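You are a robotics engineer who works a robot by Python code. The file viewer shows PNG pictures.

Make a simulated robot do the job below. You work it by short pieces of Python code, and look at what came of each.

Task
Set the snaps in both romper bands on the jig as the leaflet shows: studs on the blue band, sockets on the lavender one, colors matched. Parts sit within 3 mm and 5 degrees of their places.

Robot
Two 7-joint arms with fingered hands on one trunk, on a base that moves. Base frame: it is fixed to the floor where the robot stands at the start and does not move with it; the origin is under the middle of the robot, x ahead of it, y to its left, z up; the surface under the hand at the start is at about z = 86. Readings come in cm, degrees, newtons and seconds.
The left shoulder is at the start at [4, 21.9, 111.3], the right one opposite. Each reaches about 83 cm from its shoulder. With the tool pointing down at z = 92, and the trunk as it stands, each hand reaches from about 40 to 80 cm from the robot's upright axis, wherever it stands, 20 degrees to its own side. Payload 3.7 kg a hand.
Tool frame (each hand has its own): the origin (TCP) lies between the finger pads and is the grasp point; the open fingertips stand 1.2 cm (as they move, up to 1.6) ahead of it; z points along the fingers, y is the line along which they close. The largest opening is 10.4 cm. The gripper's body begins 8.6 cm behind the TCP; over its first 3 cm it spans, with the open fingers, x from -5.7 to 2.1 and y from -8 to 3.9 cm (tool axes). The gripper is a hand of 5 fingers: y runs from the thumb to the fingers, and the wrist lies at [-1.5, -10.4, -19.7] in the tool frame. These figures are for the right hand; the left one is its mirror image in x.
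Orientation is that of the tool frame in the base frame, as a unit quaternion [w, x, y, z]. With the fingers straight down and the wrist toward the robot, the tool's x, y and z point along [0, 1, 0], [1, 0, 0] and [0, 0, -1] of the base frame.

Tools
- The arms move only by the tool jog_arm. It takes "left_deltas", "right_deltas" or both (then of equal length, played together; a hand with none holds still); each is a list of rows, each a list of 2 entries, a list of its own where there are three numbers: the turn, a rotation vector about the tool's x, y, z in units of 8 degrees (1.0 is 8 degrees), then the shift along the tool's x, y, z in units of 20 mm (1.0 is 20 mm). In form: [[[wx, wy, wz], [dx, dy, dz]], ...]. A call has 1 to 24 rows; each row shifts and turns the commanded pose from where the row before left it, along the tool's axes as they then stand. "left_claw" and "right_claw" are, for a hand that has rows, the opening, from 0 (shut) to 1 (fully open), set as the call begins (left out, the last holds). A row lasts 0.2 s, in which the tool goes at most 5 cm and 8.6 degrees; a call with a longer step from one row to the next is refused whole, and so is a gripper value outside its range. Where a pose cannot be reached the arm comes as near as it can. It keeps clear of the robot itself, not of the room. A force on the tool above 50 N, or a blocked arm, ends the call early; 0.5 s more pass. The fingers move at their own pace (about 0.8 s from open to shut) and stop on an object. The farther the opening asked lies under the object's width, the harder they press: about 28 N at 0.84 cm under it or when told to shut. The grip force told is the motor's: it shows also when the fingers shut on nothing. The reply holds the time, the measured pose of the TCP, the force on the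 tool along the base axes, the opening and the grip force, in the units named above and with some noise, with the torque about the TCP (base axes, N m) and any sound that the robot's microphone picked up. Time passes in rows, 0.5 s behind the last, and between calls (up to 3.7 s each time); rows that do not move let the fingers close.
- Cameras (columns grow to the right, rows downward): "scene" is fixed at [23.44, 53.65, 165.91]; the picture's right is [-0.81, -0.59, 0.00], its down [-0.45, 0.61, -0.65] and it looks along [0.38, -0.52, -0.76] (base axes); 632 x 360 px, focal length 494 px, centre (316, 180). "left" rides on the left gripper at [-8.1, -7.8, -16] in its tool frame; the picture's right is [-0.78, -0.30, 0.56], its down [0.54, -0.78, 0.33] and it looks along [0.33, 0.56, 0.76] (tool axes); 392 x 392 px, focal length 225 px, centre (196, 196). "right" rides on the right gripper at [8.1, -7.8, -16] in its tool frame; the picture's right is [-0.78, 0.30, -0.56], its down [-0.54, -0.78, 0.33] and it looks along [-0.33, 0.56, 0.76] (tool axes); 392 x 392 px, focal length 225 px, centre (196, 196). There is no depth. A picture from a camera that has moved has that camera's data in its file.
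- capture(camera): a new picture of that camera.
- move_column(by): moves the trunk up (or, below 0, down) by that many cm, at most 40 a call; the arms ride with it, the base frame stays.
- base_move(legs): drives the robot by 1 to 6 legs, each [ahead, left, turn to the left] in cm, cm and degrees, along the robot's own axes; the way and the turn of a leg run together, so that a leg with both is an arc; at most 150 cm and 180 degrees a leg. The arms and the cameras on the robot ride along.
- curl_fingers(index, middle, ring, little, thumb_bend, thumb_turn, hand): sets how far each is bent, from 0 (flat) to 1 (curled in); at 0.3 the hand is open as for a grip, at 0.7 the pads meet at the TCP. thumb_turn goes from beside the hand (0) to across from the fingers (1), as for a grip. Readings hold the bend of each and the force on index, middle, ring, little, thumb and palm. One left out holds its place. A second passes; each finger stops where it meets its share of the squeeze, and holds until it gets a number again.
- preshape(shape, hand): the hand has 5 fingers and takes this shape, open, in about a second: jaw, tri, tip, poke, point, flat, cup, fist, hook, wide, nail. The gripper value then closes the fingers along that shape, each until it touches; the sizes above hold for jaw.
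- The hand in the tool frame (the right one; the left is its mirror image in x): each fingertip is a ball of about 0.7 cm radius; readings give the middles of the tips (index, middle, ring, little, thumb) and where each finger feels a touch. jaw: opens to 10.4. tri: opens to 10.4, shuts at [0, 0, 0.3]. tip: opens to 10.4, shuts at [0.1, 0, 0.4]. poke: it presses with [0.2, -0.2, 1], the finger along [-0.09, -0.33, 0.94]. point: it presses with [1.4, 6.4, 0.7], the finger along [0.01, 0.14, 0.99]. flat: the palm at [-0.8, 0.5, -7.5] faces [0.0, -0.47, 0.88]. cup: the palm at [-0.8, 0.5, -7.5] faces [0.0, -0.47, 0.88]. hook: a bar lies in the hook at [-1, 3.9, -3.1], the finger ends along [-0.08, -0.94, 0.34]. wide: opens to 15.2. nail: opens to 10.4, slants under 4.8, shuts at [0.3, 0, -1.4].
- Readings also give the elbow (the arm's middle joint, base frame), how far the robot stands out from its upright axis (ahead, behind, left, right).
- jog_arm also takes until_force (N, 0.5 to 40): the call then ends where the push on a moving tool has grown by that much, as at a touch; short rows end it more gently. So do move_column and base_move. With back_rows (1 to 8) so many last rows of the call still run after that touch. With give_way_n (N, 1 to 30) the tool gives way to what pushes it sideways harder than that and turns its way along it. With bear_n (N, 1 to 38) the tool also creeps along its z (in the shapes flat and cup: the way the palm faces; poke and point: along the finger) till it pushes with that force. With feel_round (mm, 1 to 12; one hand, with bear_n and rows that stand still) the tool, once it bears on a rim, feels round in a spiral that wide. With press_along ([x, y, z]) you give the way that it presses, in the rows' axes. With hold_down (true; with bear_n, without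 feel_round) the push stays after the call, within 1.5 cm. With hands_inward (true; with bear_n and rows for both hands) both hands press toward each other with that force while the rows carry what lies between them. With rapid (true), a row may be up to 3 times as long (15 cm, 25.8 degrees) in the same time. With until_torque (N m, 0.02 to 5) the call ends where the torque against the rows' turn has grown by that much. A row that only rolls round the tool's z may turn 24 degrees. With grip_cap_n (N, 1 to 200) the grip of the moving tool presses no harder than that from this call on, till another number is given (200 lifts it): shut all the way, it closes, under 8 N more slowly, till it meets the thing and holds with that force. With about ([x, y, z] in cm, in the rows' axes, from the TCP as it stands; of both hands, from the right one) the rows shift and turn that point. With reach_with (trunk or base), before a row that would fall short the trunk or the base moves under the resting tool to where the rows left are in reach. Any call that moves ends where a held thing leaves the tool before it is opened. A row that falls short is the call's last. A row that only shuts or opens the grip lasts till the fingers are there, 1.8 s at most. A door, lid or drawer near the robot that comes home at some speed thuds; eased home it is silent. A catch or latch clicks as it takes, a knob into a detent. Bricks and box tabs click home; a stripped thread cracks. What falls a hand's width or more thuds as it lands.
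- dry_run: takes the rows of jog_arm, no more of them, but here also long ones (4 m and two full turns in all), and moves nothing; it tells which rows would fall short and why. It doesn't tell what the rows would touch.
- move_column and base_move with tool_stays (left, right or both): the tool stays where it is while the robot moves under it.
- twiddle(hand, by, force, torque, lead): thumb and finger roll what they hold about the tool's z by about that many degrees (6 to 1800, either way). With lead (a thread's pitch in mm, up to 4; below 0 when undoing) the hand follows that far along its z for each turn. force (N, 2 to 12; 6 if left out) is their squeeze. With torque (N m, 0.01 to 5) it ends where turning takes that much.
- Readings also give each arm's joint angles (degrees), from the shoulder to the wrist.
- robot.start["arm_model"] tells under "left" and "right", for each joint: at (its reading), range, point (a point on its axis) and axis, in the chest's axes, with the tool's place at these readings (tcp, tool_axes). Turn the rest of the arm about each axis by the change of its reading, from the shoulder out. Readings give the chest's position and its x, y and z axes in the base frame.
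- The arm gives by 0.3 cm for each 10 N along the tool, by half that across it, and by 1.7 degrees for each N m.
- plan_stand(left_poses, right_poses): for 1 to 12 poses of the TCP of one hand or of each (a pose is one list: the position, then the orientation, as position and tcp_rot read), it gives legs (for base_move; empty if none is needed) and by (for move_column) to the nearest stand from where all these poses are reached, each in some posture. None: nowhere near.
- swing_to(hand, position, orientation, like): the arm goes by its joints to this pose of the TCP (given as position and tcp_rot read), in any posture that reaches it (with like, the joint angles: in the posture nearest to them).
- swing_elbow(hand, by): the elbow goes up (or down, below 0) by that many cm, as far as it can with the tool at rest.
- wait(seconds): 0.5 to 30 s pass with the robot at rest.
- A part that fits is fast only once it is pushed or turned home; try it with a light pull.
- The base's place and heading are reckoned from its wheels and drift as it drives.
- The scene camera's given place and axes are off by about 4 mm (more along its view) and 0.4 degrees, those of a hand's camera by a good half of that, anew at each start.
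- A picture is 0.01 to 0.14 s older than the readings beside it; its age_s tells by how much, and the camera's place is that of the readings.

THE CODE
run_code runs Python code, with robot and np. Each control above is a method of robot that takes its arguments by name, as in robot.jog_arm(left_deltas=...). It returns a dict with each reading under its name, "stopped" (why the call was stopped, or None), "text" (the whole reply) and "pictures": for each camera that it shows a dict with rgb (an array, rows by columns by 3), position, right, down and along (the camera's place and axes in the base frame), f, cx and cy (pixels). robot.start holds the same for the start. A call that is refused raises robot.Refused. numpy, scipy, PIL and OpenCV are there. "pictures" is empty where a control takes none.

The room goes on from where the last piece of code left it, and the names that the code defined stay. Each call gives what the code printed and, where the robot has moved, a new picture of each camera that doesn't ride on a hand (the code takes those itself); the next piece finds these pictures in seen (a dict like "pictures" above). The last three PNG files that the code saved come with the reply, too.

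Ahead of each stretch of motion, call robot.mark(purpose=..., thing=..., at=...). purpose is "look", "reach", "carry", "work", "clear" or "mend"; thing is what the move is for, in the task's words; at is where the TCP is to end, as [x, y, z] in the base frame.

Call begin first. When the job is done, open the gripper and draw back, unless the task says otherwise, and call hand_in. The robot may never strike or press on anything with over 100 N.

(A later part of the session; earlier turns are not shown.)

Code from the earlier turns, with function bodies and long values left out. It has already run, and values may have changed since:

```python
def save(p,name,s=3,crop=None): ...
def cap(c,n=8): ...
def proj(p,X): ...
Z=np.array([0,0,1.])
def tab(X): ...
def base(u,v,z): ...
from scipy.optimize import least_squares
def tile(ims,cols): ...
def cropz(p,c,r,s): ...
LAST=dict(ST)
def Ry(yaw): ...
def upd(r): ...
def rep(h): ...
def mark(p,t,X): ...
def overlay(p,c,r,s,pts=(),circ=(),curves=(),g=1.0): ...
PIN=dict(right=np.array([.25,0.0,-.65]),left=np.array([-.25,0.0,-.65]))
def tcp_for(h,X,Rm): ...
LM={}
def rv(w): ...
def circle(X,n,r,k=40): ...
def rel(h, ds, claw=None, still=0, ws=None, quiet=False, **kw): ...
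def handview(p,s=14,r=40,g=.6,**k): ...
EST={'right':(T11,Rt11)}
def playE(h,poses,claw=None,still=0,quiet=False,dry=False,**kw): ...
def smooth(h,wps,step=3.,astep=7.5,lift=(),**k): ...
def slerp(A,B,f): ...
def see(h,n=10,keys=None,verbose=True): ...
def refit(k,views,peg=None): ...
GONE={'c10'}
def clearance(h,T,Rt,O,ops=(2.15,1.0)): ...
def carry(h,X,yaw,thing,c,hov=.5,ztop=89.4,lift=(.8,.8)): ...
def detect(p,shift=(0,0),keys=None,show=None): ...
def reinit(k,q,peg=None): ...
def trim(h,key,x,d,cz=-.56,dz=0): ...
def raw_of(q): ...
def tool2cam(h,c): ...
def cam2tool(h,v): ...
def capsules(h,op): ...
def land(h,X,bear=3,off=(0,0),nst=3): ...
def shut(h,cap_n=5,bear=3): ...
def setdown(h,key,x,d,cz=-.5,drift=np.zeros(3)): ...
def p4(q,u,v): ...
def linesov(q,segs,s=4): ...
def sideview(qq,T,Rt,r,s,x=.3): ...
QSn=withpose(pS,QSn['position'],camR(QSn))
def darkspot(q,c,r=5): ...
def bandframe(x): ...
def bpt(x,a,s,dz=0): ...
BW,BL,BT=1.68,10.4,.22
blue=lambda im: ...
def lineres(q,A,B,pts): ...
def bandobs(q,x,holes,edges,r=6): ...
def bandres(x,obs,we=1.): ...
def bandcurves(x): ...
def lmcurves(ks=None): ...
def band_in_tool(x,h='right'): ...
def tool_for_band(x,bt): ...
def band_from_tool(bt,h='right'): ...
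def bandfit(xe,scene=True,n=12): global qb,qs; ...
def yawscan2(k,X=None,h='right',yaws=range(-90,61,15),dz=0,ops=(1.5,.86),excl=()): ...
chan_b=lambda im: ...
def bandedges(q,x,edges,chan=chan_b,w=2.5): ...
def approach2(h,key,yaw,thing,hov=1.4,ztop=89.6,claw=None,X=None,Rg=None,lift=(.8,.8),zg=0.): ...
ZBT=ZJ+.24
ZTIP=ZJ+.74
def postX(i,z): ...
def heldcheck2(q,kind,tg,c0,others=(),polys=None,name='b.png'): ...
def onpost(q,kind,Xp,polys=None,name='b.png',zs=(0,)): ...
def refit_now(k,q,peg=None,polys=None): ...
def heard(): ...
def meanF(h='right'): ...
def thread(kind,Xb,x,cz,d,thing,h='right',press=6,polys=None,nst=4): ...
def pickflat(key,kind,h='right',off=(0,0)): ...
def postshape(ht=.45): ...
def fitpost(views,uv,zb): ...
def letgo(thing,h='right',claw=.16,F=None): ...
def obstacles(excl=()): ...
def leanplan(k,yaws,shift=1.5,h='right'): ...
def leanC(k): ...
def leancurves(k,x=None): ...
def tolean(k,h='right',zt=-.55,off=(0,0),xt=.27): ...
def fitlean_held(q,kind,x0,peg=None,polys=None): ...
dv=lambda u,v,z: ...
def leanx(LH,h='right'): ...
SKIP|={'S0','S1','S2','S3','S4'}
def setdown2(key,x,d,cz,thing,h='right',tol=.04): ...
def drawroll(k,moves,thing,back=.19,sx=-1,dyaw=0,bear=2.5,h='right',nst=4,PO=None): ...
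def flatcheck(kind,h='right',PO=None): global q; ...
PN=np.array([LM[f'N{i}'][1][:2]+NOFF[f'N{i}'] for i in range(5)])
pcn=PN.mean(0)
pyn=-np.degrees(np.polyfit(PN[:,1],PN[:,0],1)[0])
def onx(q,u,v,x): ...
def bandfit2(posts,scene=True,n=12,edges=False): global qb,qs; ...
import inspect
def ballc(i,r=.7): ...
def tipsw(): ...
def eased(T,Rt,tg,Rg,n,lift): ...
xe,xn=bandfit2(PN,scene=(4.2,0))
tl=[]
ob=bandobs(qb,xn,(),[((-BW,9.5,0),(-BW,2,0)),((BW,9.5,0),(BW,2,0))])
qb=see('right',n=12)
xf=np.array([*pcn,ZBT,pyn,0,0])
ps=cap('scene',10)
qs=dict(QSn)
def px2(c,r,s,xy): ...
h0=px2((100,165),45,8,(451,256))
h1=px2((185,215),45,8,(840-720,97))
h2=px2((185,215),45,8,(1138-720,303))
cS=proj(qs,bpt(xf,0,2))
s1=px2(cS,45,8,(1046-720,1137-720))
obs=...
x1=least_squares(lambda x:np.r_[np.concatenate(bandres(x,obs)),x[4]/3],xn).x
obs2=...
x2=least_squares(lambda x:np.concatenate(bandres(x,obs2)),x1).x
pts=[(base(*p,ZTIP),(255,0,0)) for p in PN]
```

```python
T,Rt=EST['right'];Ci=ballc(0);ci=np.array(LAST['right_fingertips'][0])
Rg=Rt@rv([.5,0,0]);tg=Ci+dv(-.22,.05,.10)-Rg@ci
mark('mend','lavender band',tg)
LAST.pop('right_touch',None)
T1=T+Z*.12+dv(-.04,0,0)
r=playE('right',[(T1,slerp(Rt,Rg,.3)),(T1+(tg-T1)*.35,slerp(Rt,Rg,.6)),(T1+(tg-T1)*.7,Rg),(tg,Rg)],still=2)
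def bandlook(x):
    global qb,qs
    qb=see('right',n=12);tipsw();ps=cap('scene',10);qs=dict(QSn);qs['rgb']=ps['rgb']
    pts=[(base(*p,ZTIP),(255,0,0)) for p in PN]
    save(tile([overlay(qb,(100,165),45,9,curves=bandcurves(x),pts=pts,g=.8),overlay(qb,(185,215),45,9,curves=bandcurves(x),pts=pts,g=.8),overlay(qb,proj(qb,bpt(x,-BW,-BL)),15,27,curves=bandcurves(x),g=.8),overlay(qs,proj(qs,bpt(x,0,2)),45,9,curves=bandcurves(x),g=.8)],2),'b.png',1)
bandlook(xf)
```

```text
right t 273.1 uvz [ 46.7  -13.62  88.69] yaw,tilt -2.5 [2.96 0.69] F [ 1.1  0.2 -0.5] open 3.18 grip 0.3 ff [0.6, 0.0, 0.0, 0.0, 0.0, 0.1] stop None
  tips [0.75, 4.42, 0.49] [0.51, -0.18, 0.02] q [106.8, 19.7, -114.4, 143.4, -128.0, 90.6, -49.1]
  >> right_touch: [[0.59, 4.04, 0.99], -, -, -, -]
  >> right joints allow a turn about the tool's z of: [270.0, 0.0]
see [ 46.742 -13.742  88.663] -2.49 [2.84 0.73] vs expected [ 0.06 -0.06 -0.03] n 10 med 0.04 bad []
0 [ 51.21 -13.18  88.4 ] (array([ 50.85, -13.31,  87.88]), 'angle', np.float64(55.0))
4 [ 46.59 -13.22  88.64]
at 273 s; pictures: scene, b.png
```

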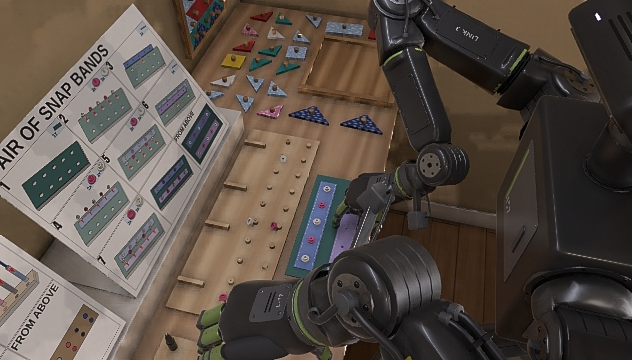

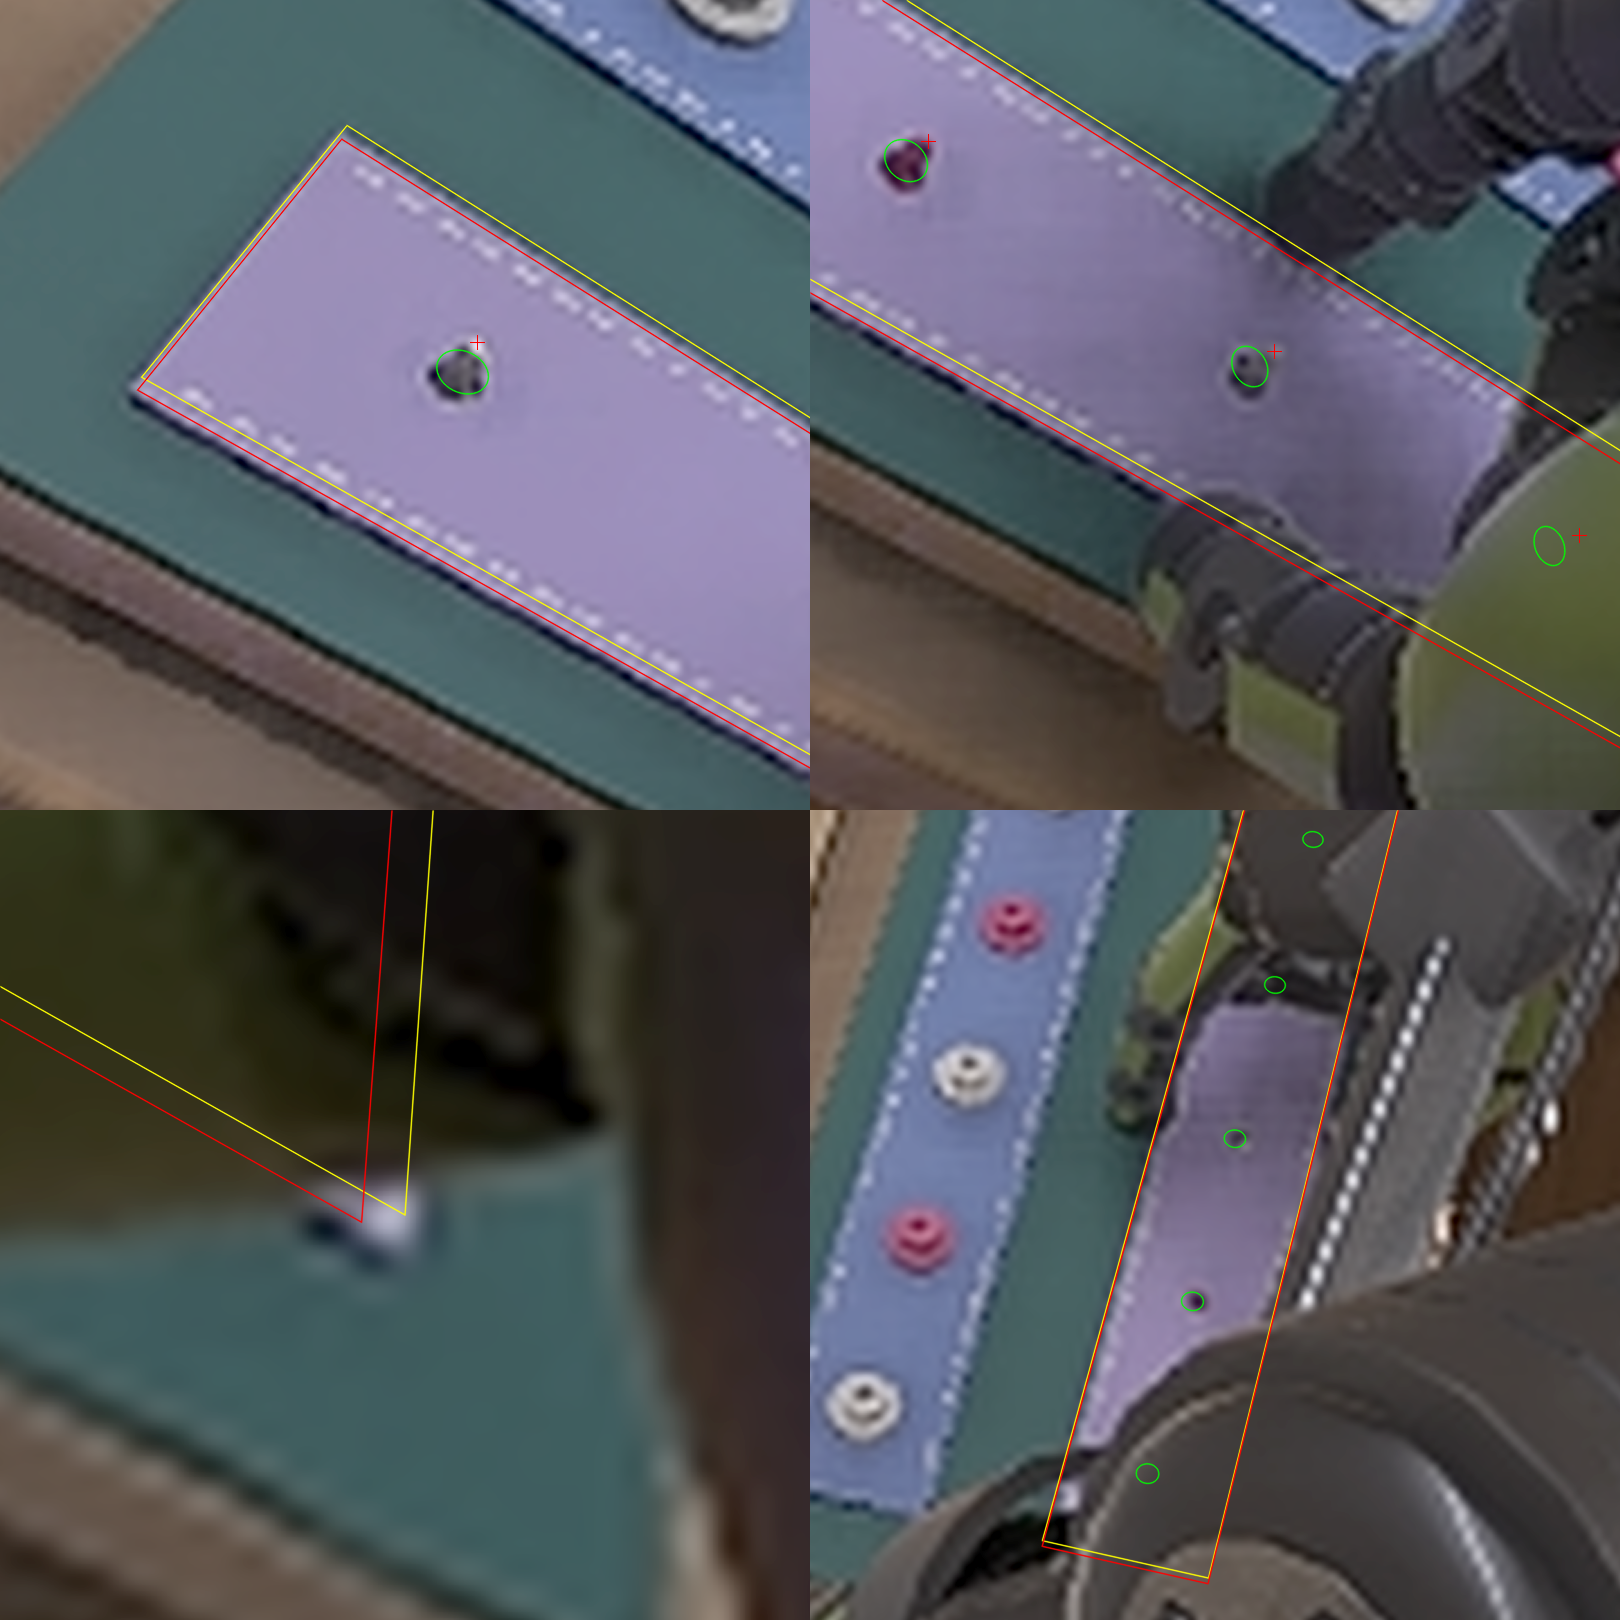

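```python
for k in ('k11','k1'): yawscan2(k,ops=(1.9,1.3),yaws=range(-90,46,10))
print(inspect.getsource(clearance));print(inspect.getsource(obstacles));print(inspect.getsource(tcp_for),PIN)
```

```text
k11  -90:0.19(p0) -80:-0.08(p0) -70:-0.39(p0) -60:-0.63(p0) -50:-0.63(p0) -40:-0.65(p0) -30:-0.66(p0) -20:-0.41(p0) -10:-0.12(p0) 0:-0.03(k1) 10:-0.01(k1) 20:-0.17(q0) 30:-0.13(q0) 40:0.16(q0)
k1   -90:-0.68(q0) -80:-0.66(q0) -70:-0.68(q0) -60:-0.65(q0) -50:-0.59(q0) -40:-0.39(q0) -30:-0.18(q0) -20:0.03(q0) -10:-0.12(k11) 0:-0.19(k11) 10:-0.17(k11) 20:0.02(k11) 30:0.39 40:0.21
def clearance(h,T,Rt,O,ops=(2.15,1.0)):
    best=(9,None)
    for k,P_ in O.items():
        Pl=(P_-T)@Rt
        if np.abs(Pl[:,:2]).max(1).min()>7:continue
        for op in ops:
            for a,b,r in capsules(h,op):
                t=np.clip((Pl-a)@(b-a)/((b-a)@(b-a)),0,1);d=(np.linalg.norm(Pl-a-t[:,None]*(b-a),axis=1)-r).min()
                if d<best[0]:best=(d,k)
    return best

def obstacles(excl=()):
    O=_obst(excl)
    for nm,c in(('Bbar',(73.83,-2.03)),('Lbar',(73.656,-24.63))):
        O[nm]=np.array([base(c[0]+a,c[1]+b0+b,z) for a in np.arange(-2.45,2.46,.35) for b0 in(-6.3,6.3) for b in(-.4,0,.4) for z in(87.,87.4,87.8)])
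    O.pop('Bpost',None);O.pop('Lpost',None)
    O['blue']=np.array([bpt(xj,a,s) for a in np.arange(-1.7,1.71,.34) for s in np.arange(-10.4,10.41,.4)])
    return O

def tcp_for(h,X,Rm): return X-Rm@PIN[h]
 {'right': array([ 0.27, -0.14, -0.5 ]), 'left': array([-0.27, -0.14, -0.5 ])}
at 273 s; pictures: none, as the robot has not moved
```

```python
T,Rt=EST['right']
mark('clear','lavender band',T+Z*1.5)
playE('right',[(T+dv(.12,0,.3),Rt),(T+dv(.2,.05,.9),Rt),(T+dv(.4,.3,1.6),Rt)],quiet=True)
X=base(*LM['k1'][1]);tg=tcp_for('right',X+Z*3.6,Ry(30))+dv(-1,-1,0)
poses=smooth('right',[(EST['right'][0]+dv(1.5,1.5,.7),slerp(Rt,Ry(30),.1)),(tg+dv(-3,-3,.6),slerp(Rt,Ry(30),.85)),(tg,Ry(30))],step=3.2)
print(playE('right',poses,dry=True).split('\n')[0],len(poses))
mark('reach','pink socket',tcp_for('right',X,Ry(30)))
playE('right',poses)
r=upd(robot.preshape(shape='nail',hand='right'));rep('right')
SKIP.add('k1');qA=see('right',n=12)
ps=cap('scene',10);qs=dict(QSn);qs['rgb']=ps['rgb']
pts=[(base(*p,ZTIP),(255,0,0)) for p in PN]
save(tile([cropz(qA,(196,196),196,2.5),overlay(qs,proj(qs,bpt(xf,2,-2)),55,9,curves=bandcurves(xf)[:1],g=.8)],2),'b.png',1)
```

```text
every row is in reach 10
right t 276.8 uvz [66.66  4.59 89.84] yaw,tilt 30.02 [-0.02  0.32] F [0.  0.9 0.1] open 4.19 grip 0.0 ff [0.0, 0.1, 0.0, 0.0, 0.0, 0.0] stop None
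  tips [0.52, 5.68, 0.33] [0.53, -0.08, 0.0] q [101.5, 1.8, -108.9, 81.8, -109.2, 50.9, -117.9]
  >> right joints allow a turn about the tool's z of: [70.0, -30.0]
right t 277.7 uvz [66.65  4.6  89.85] yaw,tilt 30.02 [0.14 0.33] F [ 0.8 -0.1  0.6] open 9.71 grip 0.0 ff [0.1, 0.0, 0.0, 0.0, 0.1, 0.0] stop None
  tips [-0.04, 5.82, 0.19] [0.0, -5.88, 0.27] q [101.5, 1.9, -108.9, 81.8, -109.3, 50.9, -117.7]
see [66.544  4.664 89.753] 30.14 [0.22 0.42] vs expected [-0.03  0.11  0.04] n 6 med 0.09 bad []
at 285 s; pictures: scene, b.png
```

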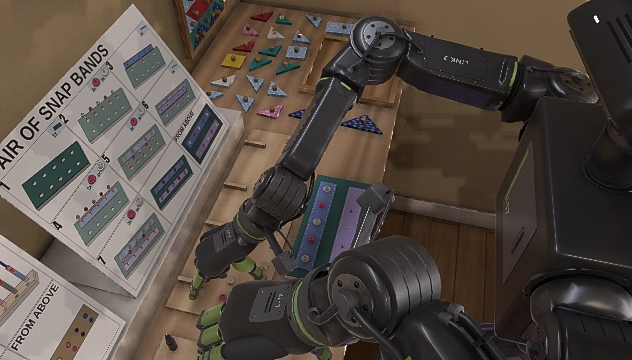

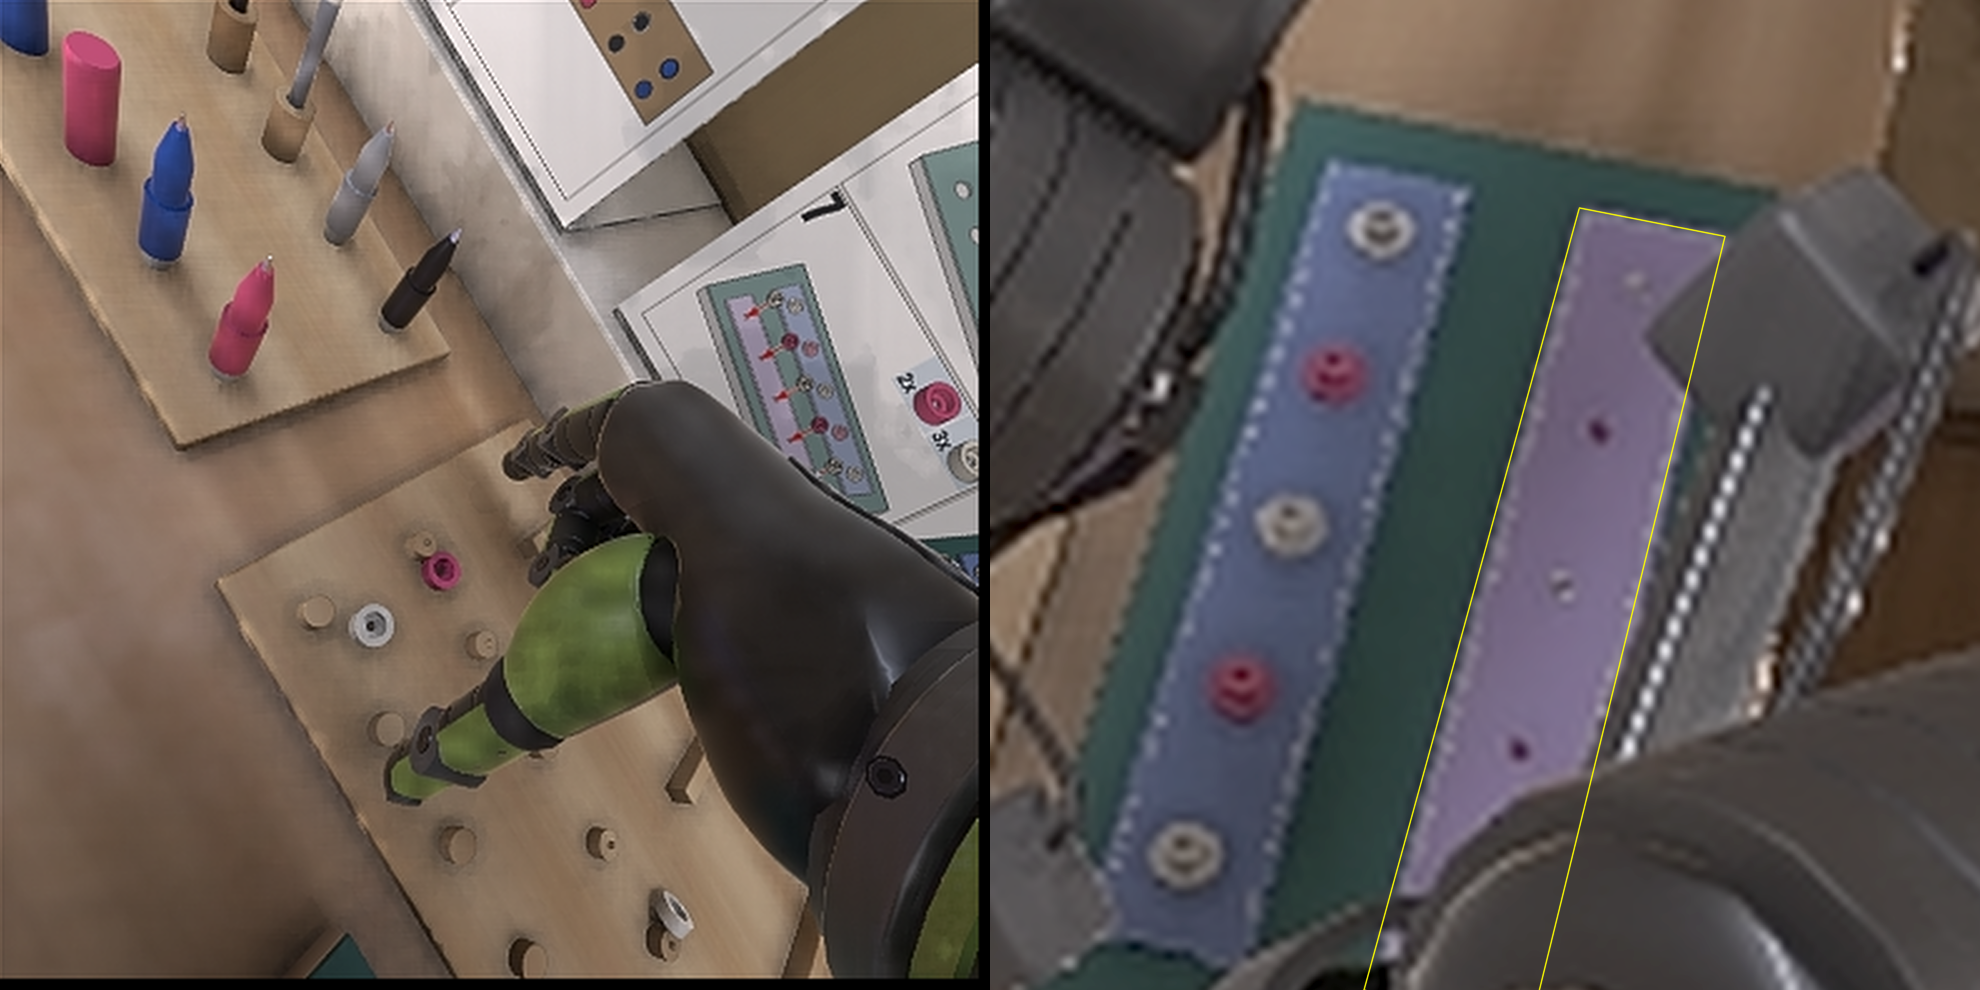

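```python
refit('k1',[qA],'q0');refit('k11',[qA])
yawscan2('k1',ops=(1.9,1.3),yaws=(20,25,30,35,40))
X=base(*LM['k1'][1]);tg=tcp_for('right',X+Z*1.5,Ry(30));T,Rt=EST['right']
mark('reach','pink socket',tcp_for('right',X,Ry(30)))
poses=[(T+(tg-T)*np.array([a,a,b]),Ry(30)) for a,b in((.3,.05),(.65,.15),(.9,.4),(1,.75),(1,1))]
playE('right',poses,claw=.18,still=2,grip_cap_n=200)
q=see('right');T,Rt=EST['right'];print('part in tool',(Rt.T@(X-T)).round(2))
xx=refit_now('k1',q,'q0')
save(handview(q,s=16,r=35,curves=[(circle(X+Z*.55,Z,.71),(0,255,0))]),'a.png',1)
```

```text
k1 [67.32  5.72] [67.3   5.72] 5.0 1
k11 [63.72  5.56] [63.72  5.57] 5.8 1
k1   20:0.01(k11) 25:0.18(k11) 30:0.38 35:0.30 40:0.20
right t 286.8 uvz [67.5   5.58 87.76] yaw,tilt 30.12 [-0.3  -0.35] F [-0.  -0.6  0. ] open 1.95 grip 0.0 ff [0.0, 0.0, 0.0, 0.0, 0.0, 0.0] stop None
  tips [0.35, 1.54, -1.41] [0.23, -1.74, -1.44] q [98.7, -1.0, -109.8, 76.5, -109.2, 49.6, -119.9]
  >> right joints allow a turn about the tool's z of: [70.0, -30.0]
see [67.539  5.539 87.57 ] 30.1 [-0.33 -0.37] vs expected [-0.02 -0.02 -0.04] n 6 med 0.08 bad ['q0']
part in tool [ 0.28 -0.1   0.96]
k1 [67.3   5.72] now [67.31  5.74] 5.0
at 287 s; pictures: scene, a.png
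```

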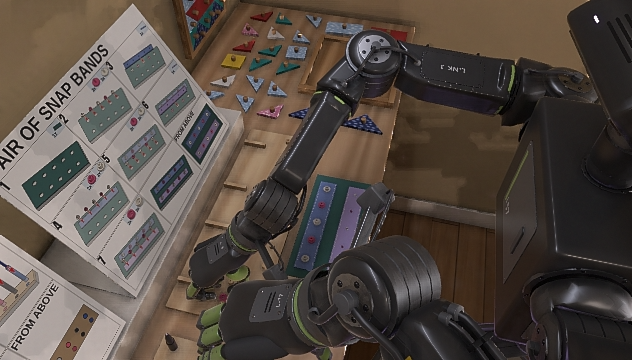

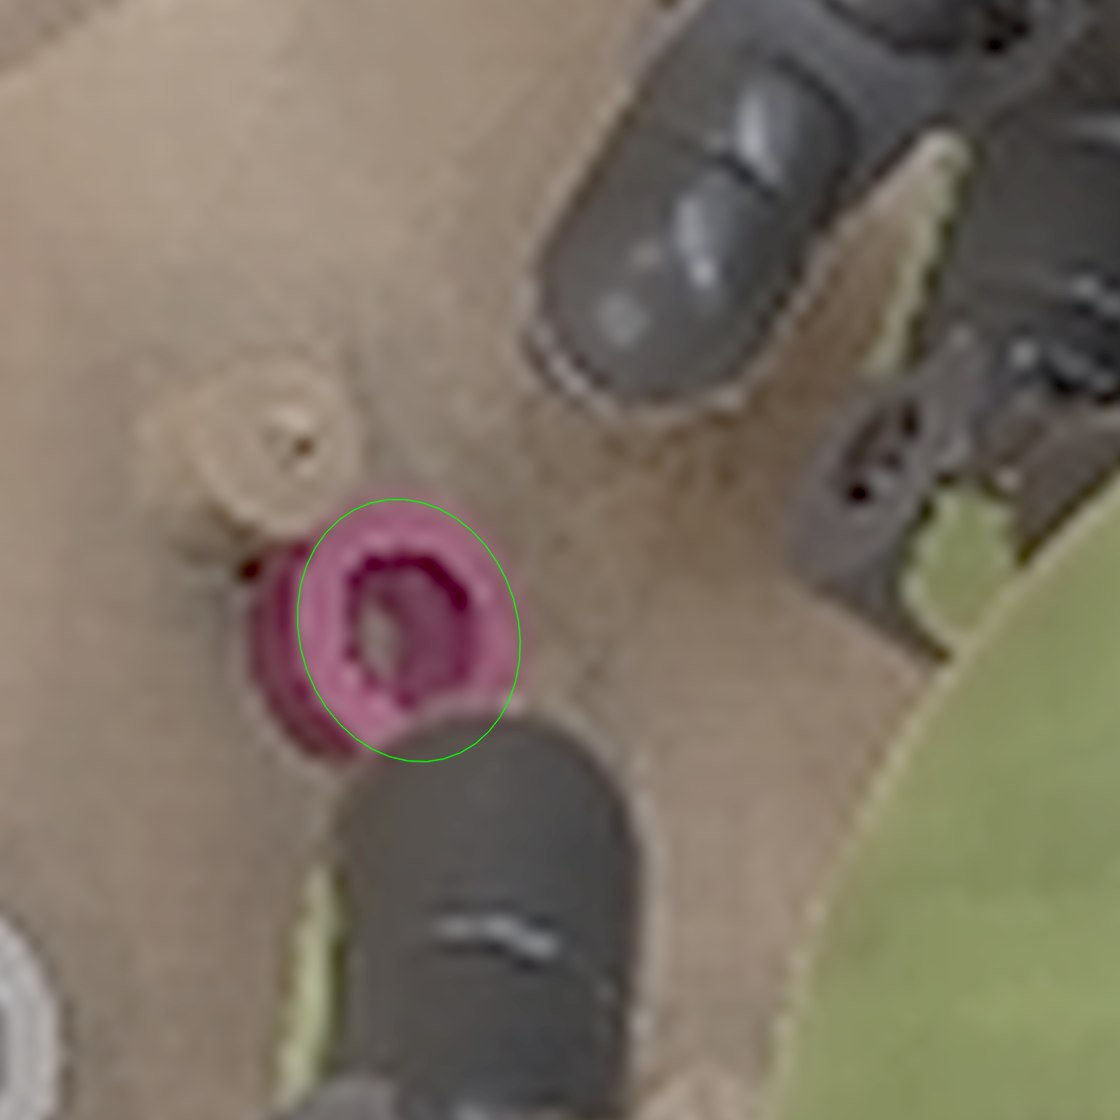

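```python
c=pickflat('k1','socket')
print(c)
c_=flatcheck('socket')
```

```text
right t 288.0 uvz [67.55  5.55 85.89] yaw,tilt 30.13 [-0.22 -0.26] F [-0.1 -1.3  2.1] open 1.89 grip 0.0 ff [2.4, 0.0, 0.1, 0.0, 0.1, 0.1] stop None
  tips [0.35, 1.54, -1.41] [0.27, -1.68, -1.56] q [97.1, -1.3, -110.9, 75.9, -111.1, 48.5, -118.8]
  >> right_touch: [[0.62, 1.73, -0.69], -, -, -, -]
  >> right joints allow a turn about the tool's z of: [60.0, -30.0]
see [67.581  5.549 86.019] 30.11 [-0.23 -0.24] vs expected [ 0.02 -0.01 -0.09] n 5 med 0.08 bad []
part in tool [ 0.29 -0.15 -0.59]
right t 289.5 uvz [67.54  5.55 85.88] yaw,tilt 30.02 [-0.22 -0.26] F [-1.  -0.7  3.5] open 1.08 grip 5.3 ff [5.7, 0.1, 0.1, 0.1, 4.7, 0.0] stop None
  tips [0.42, 1.14, -1.48] [0.29, -1.3, -1.59] q [97.0, -1.3, -110.8, 75.8, -110.9, 48.4, -119.1]
  >> right_touch: [[0.19, 0.86, -0.95], -, -, -, [0.05, -0.84, -1.07]]
  >> right joints allow a turn about the tool's z of: [60.0, -30.0]
see [67.565  5.554 86.003] 30.2 [-0.29 -0.23] vs expected [-0.02  0.01 -0.02] n 5 med 0.04 bad []
holding True [ 0.326 -0.105] -0.61 5.5
[ 0.32575294 -0.10483293 -0.59006334]
see [67.565  5.554 86.005] 30.21 [-0.28 -0.24] vs expected [-0.  0.  0.] n 5 med 0.06 bad []
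board in tool -0.607
[ 0.331 -0.117] 5.2 [ 0.341 -0.025 -0.023 -0.141] 5.2
at 289 s; pictures: scene, a.png, c.png, b.png
```

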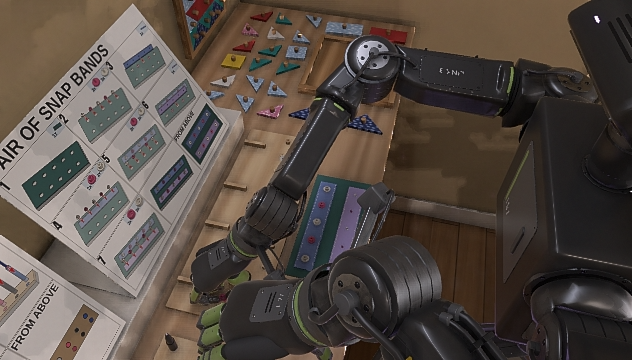

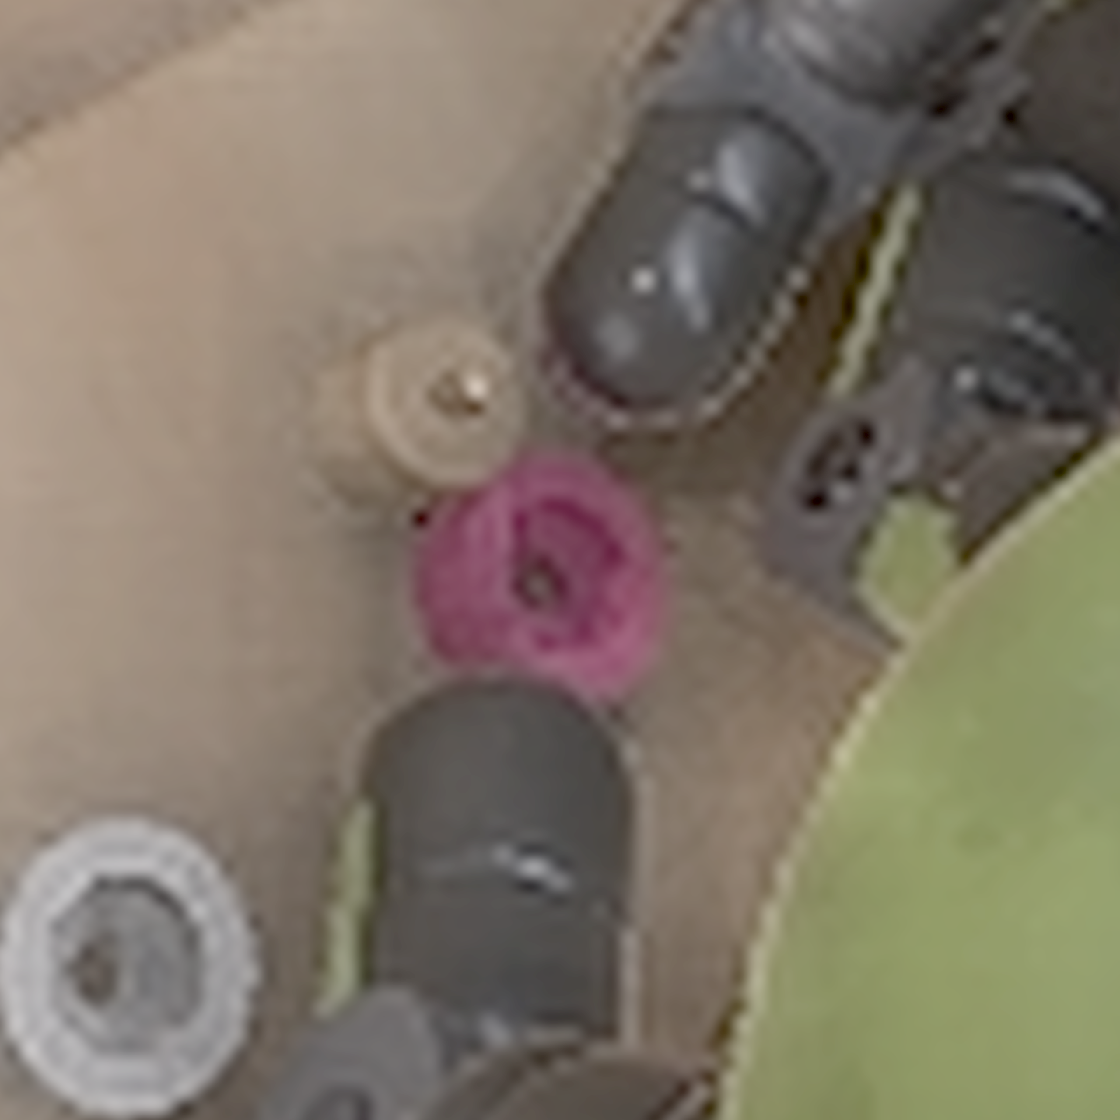

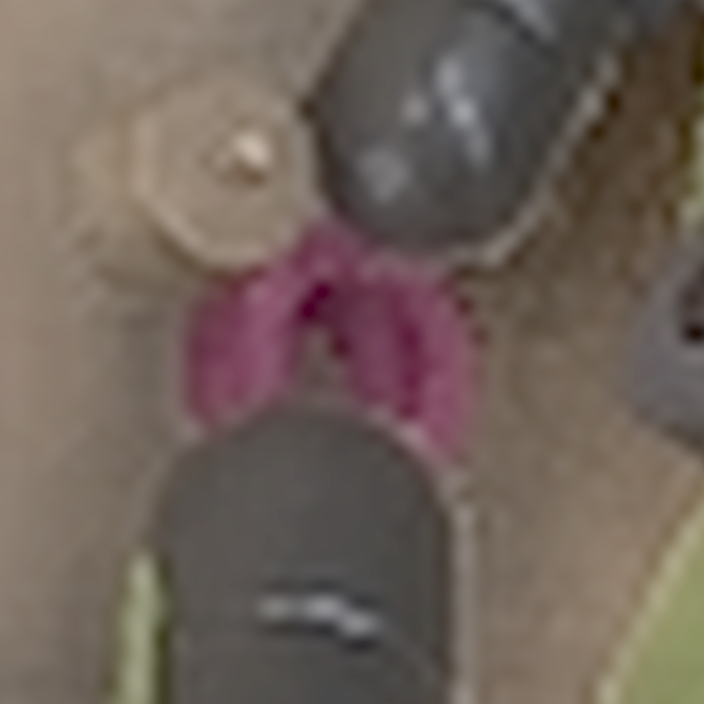

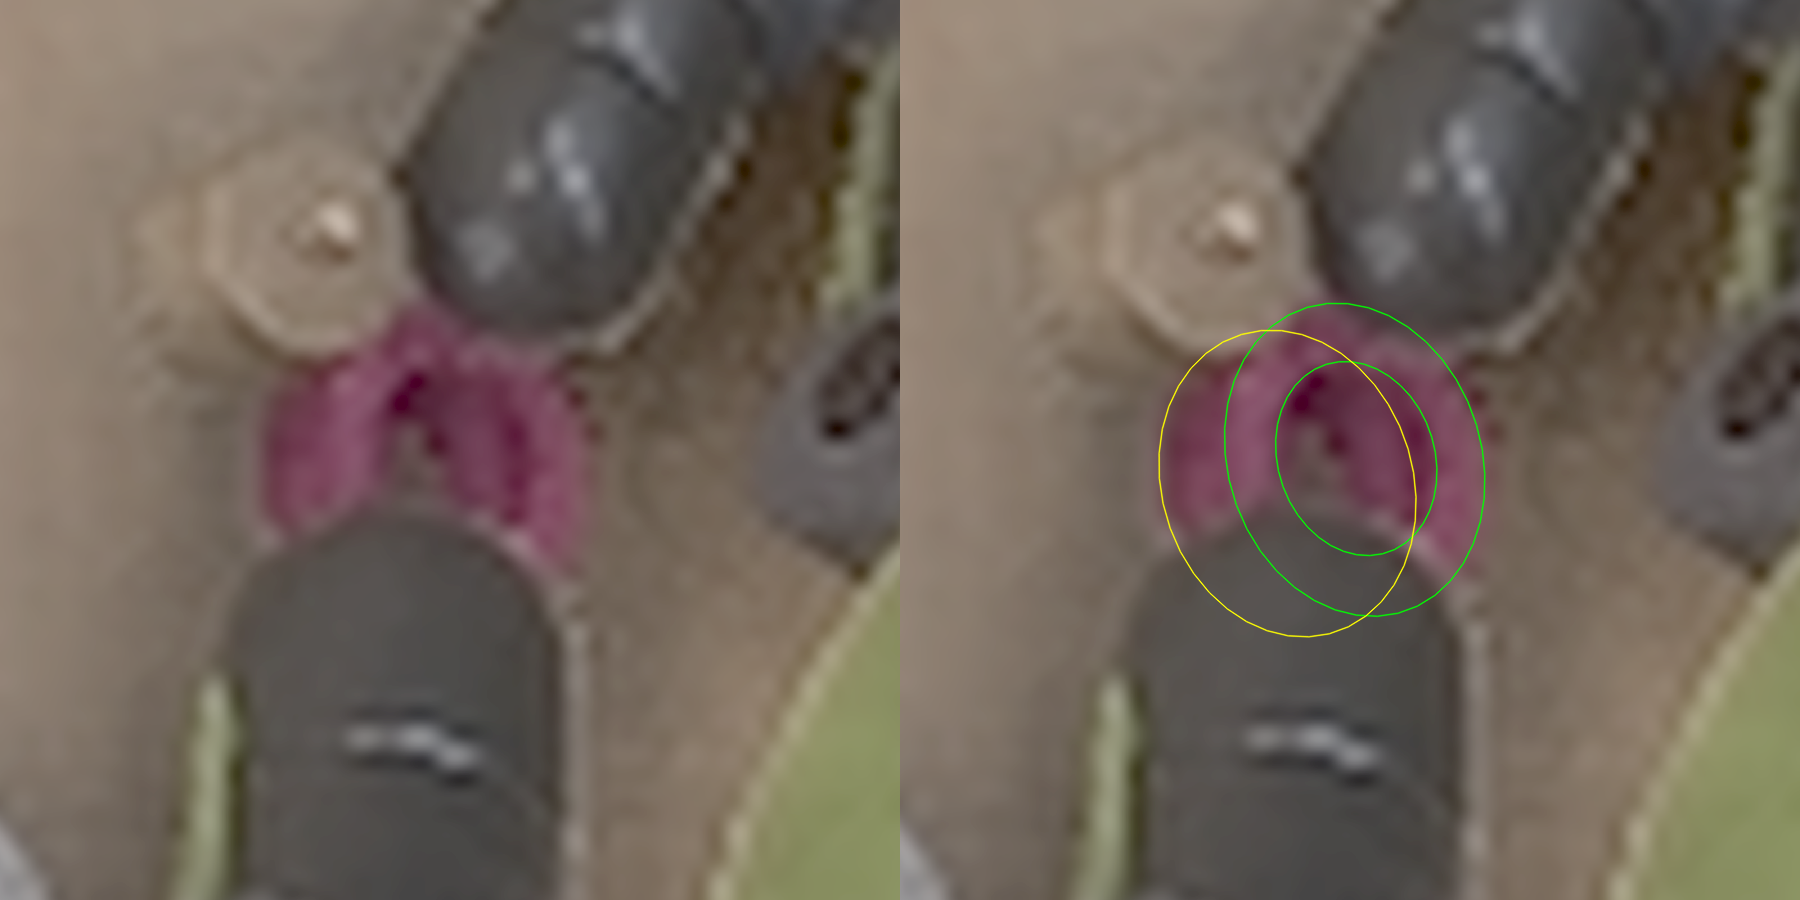

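```python
GONE.add('k1')
tl=[]
for i in range(3):
    x,e,v=fitpost([qb],PN[i],ZBT);print(i,PN[i],x.round(3),round(e,1));tl+=v
    tl.append(overlay(qb,tuple(np.round(proj(qb,base(*PN[i],ZTIP-.2)))),9,22,pts=[(base(*PN[i],ZTIP),(255,0,0)),(base(*PN[i],ZBT),(0,128,255))],g=.7))
save(tile(tl,2),'b.png',1)
```

```text
0 [49.48033166 -4.69298178] [49.459 -4.692 49.332 -4.694] 8.7
1 [49.4071286  -8.92291004] [49.398 -8.913 49.296 -8.917] 5.6
2 [ 49.36692553 -13.09483831] [ 49.37  -13.053  49.222 -13.137] 5.9
at 289 s; pictures: b.png
```

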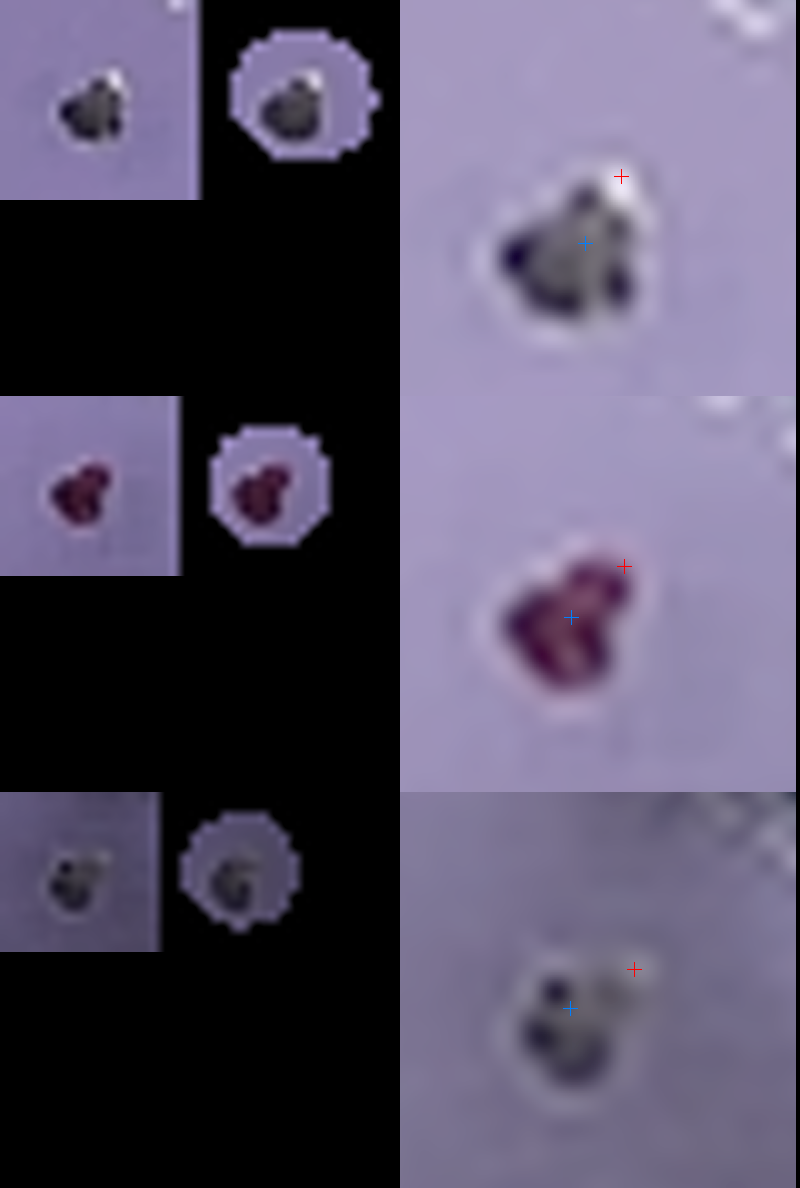

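```python
PN[0]=np.array([49.47,-4.693]);PN[1]=np.array([49.402,-8.918]);PN[2]=np.array([49.368,-13.075])
tgX=base(*PN[1],ZTIP);Xb=base(*PN[1],ZBT)
q=carry('right',tgX,5,'pink socket',c,hov=.4,ztop=89.5,lift=(.3,.7,.8))
x,d=heldcheck2(q,'socket',tgX,c)
```

```text
right t 292.7 uvz [49.38 -9.14 88.  ] yaw,tilt 4.86 [-0.14 -0.39] F [ 0.3  0.4 -0.5] open 0.95 grip 4.8 ff [3.4, 0.0, 0.1, 0.0, 3.5, 0.0] stop None
  tips [0.4, 1.05, -1.51] [0.29, -1.3, -1.59] q [106.5, 16.0, -112.9, 132.8, -125.4, 81.7, -61.1]
  >> right_touch: [[0.02, 0.46, -0.93], -, -, -, [0.13, -0.81, -0.98]]
  >> right joints allow a turn about the tool's z of: [280.0, -70.0]
see [49.389 -9.236 87.908] 4.84 [ 0.02 -0.17] vs expected [-0.15 -0.   -0.1 ] n 9 med 0.1 bad []
held [ 0.41  -0.164] 4.4 tilted fit [ 0.429 -0.151 -0.139 -0.016] 4.5 to target (tool) [-0.095  0.204  0.3  ]
at 293 s; pictures: scene, b.png
```

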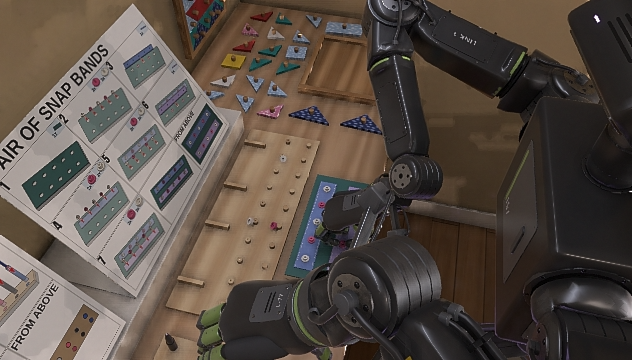

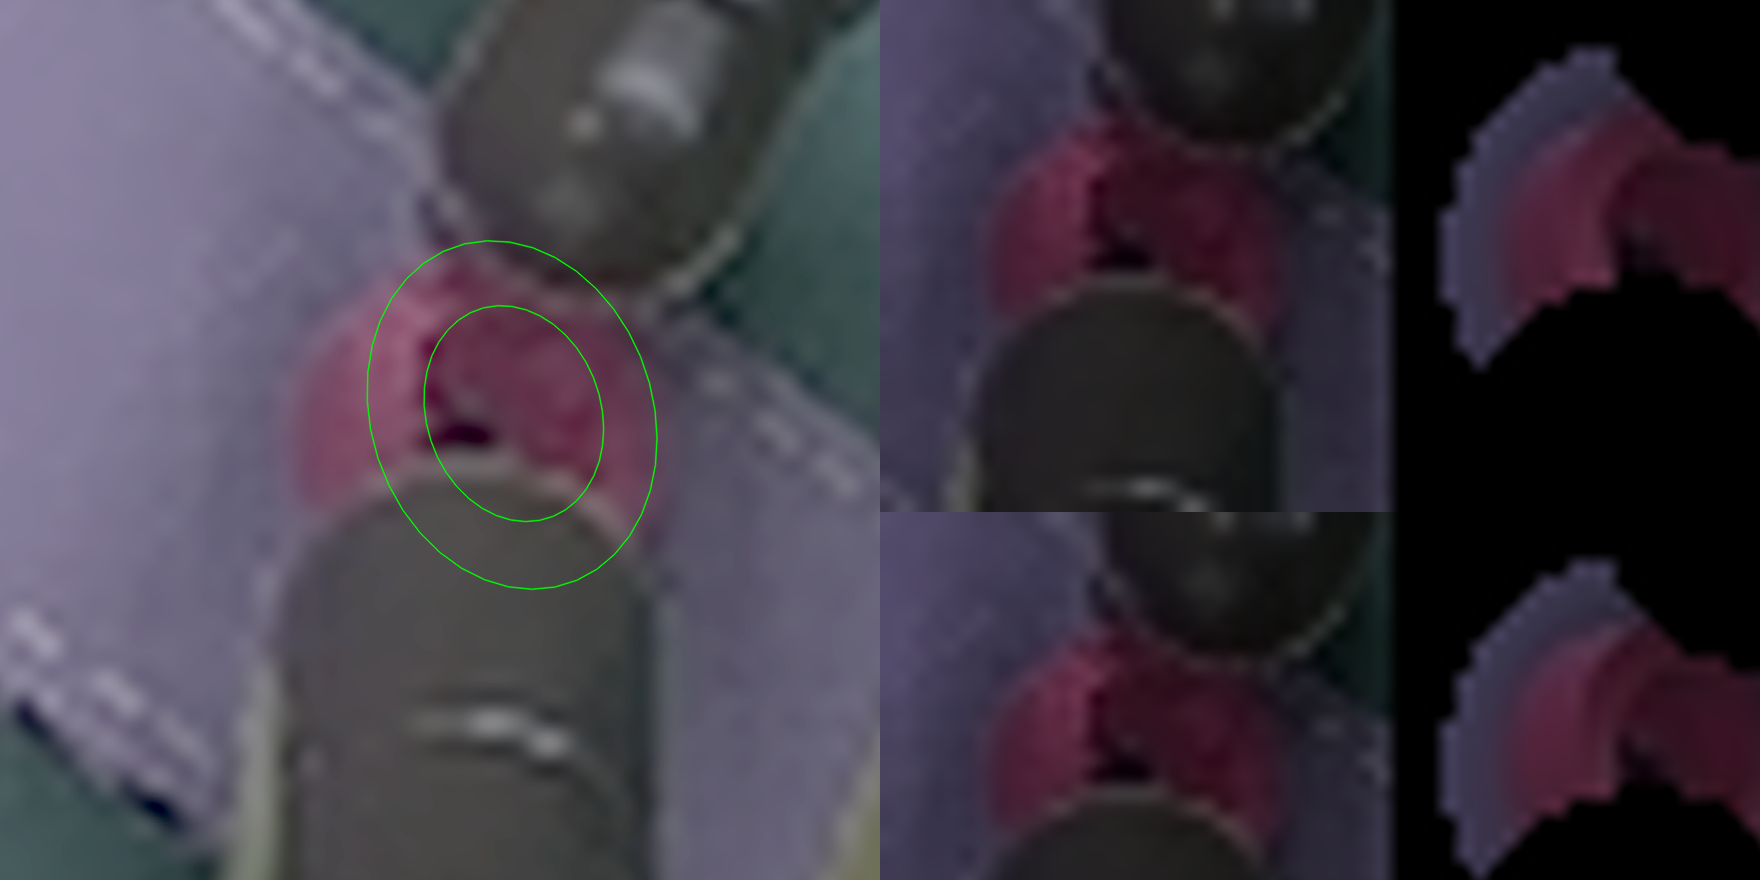

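```python
cS=np.array([.37,-.124,-.51])
T,Rt=EST['right'];dd=np.array([-.055,.11,.06])
rel('right',[dd],still=1);EST['right']=(T+Rt@dd,Rt)
q=see('right');x,d=heldcheck2(q,'socket',tgX,cS)
```

```text
right t 293.5 uvz [49.63 -9.21 87.8 ] yaw,tilt 4.86 [-0.14 -0.39] F [ 0.2 -0.2 -0.6] open 0.88 grip 5.1 ff [4.3, 0.0, 0.0, 0.0, 4.3, 0.0] stop None
  tips [0.4, 1.05, -1.51] [0.32, -1.29, -1.52] q [106.4, 16.1, -113.0, 132.7, -125.6, 81.5, -61.3]
  >> right_touch: [[0.08, 0.53, -0.86], -, -, -, [0.09, -0.79, -1.04]]
  >> right joints allow a turn about the tool's z of: [280.0, -70.0]
see [49.509 -9.275 87.833] 4.88 [-0.01 -0.16] vs expected [ 0.01  0.01 -0.02] n 9 med 0.08 bad []
held [ 0.384 -0.141] 4.3 tilted fit [ 0.327 -0.109  0.099 -0.074] 4.1 to target (tool) [-0.02   0.065  0.144]
at 294 s; pictures: scene, b.png
```

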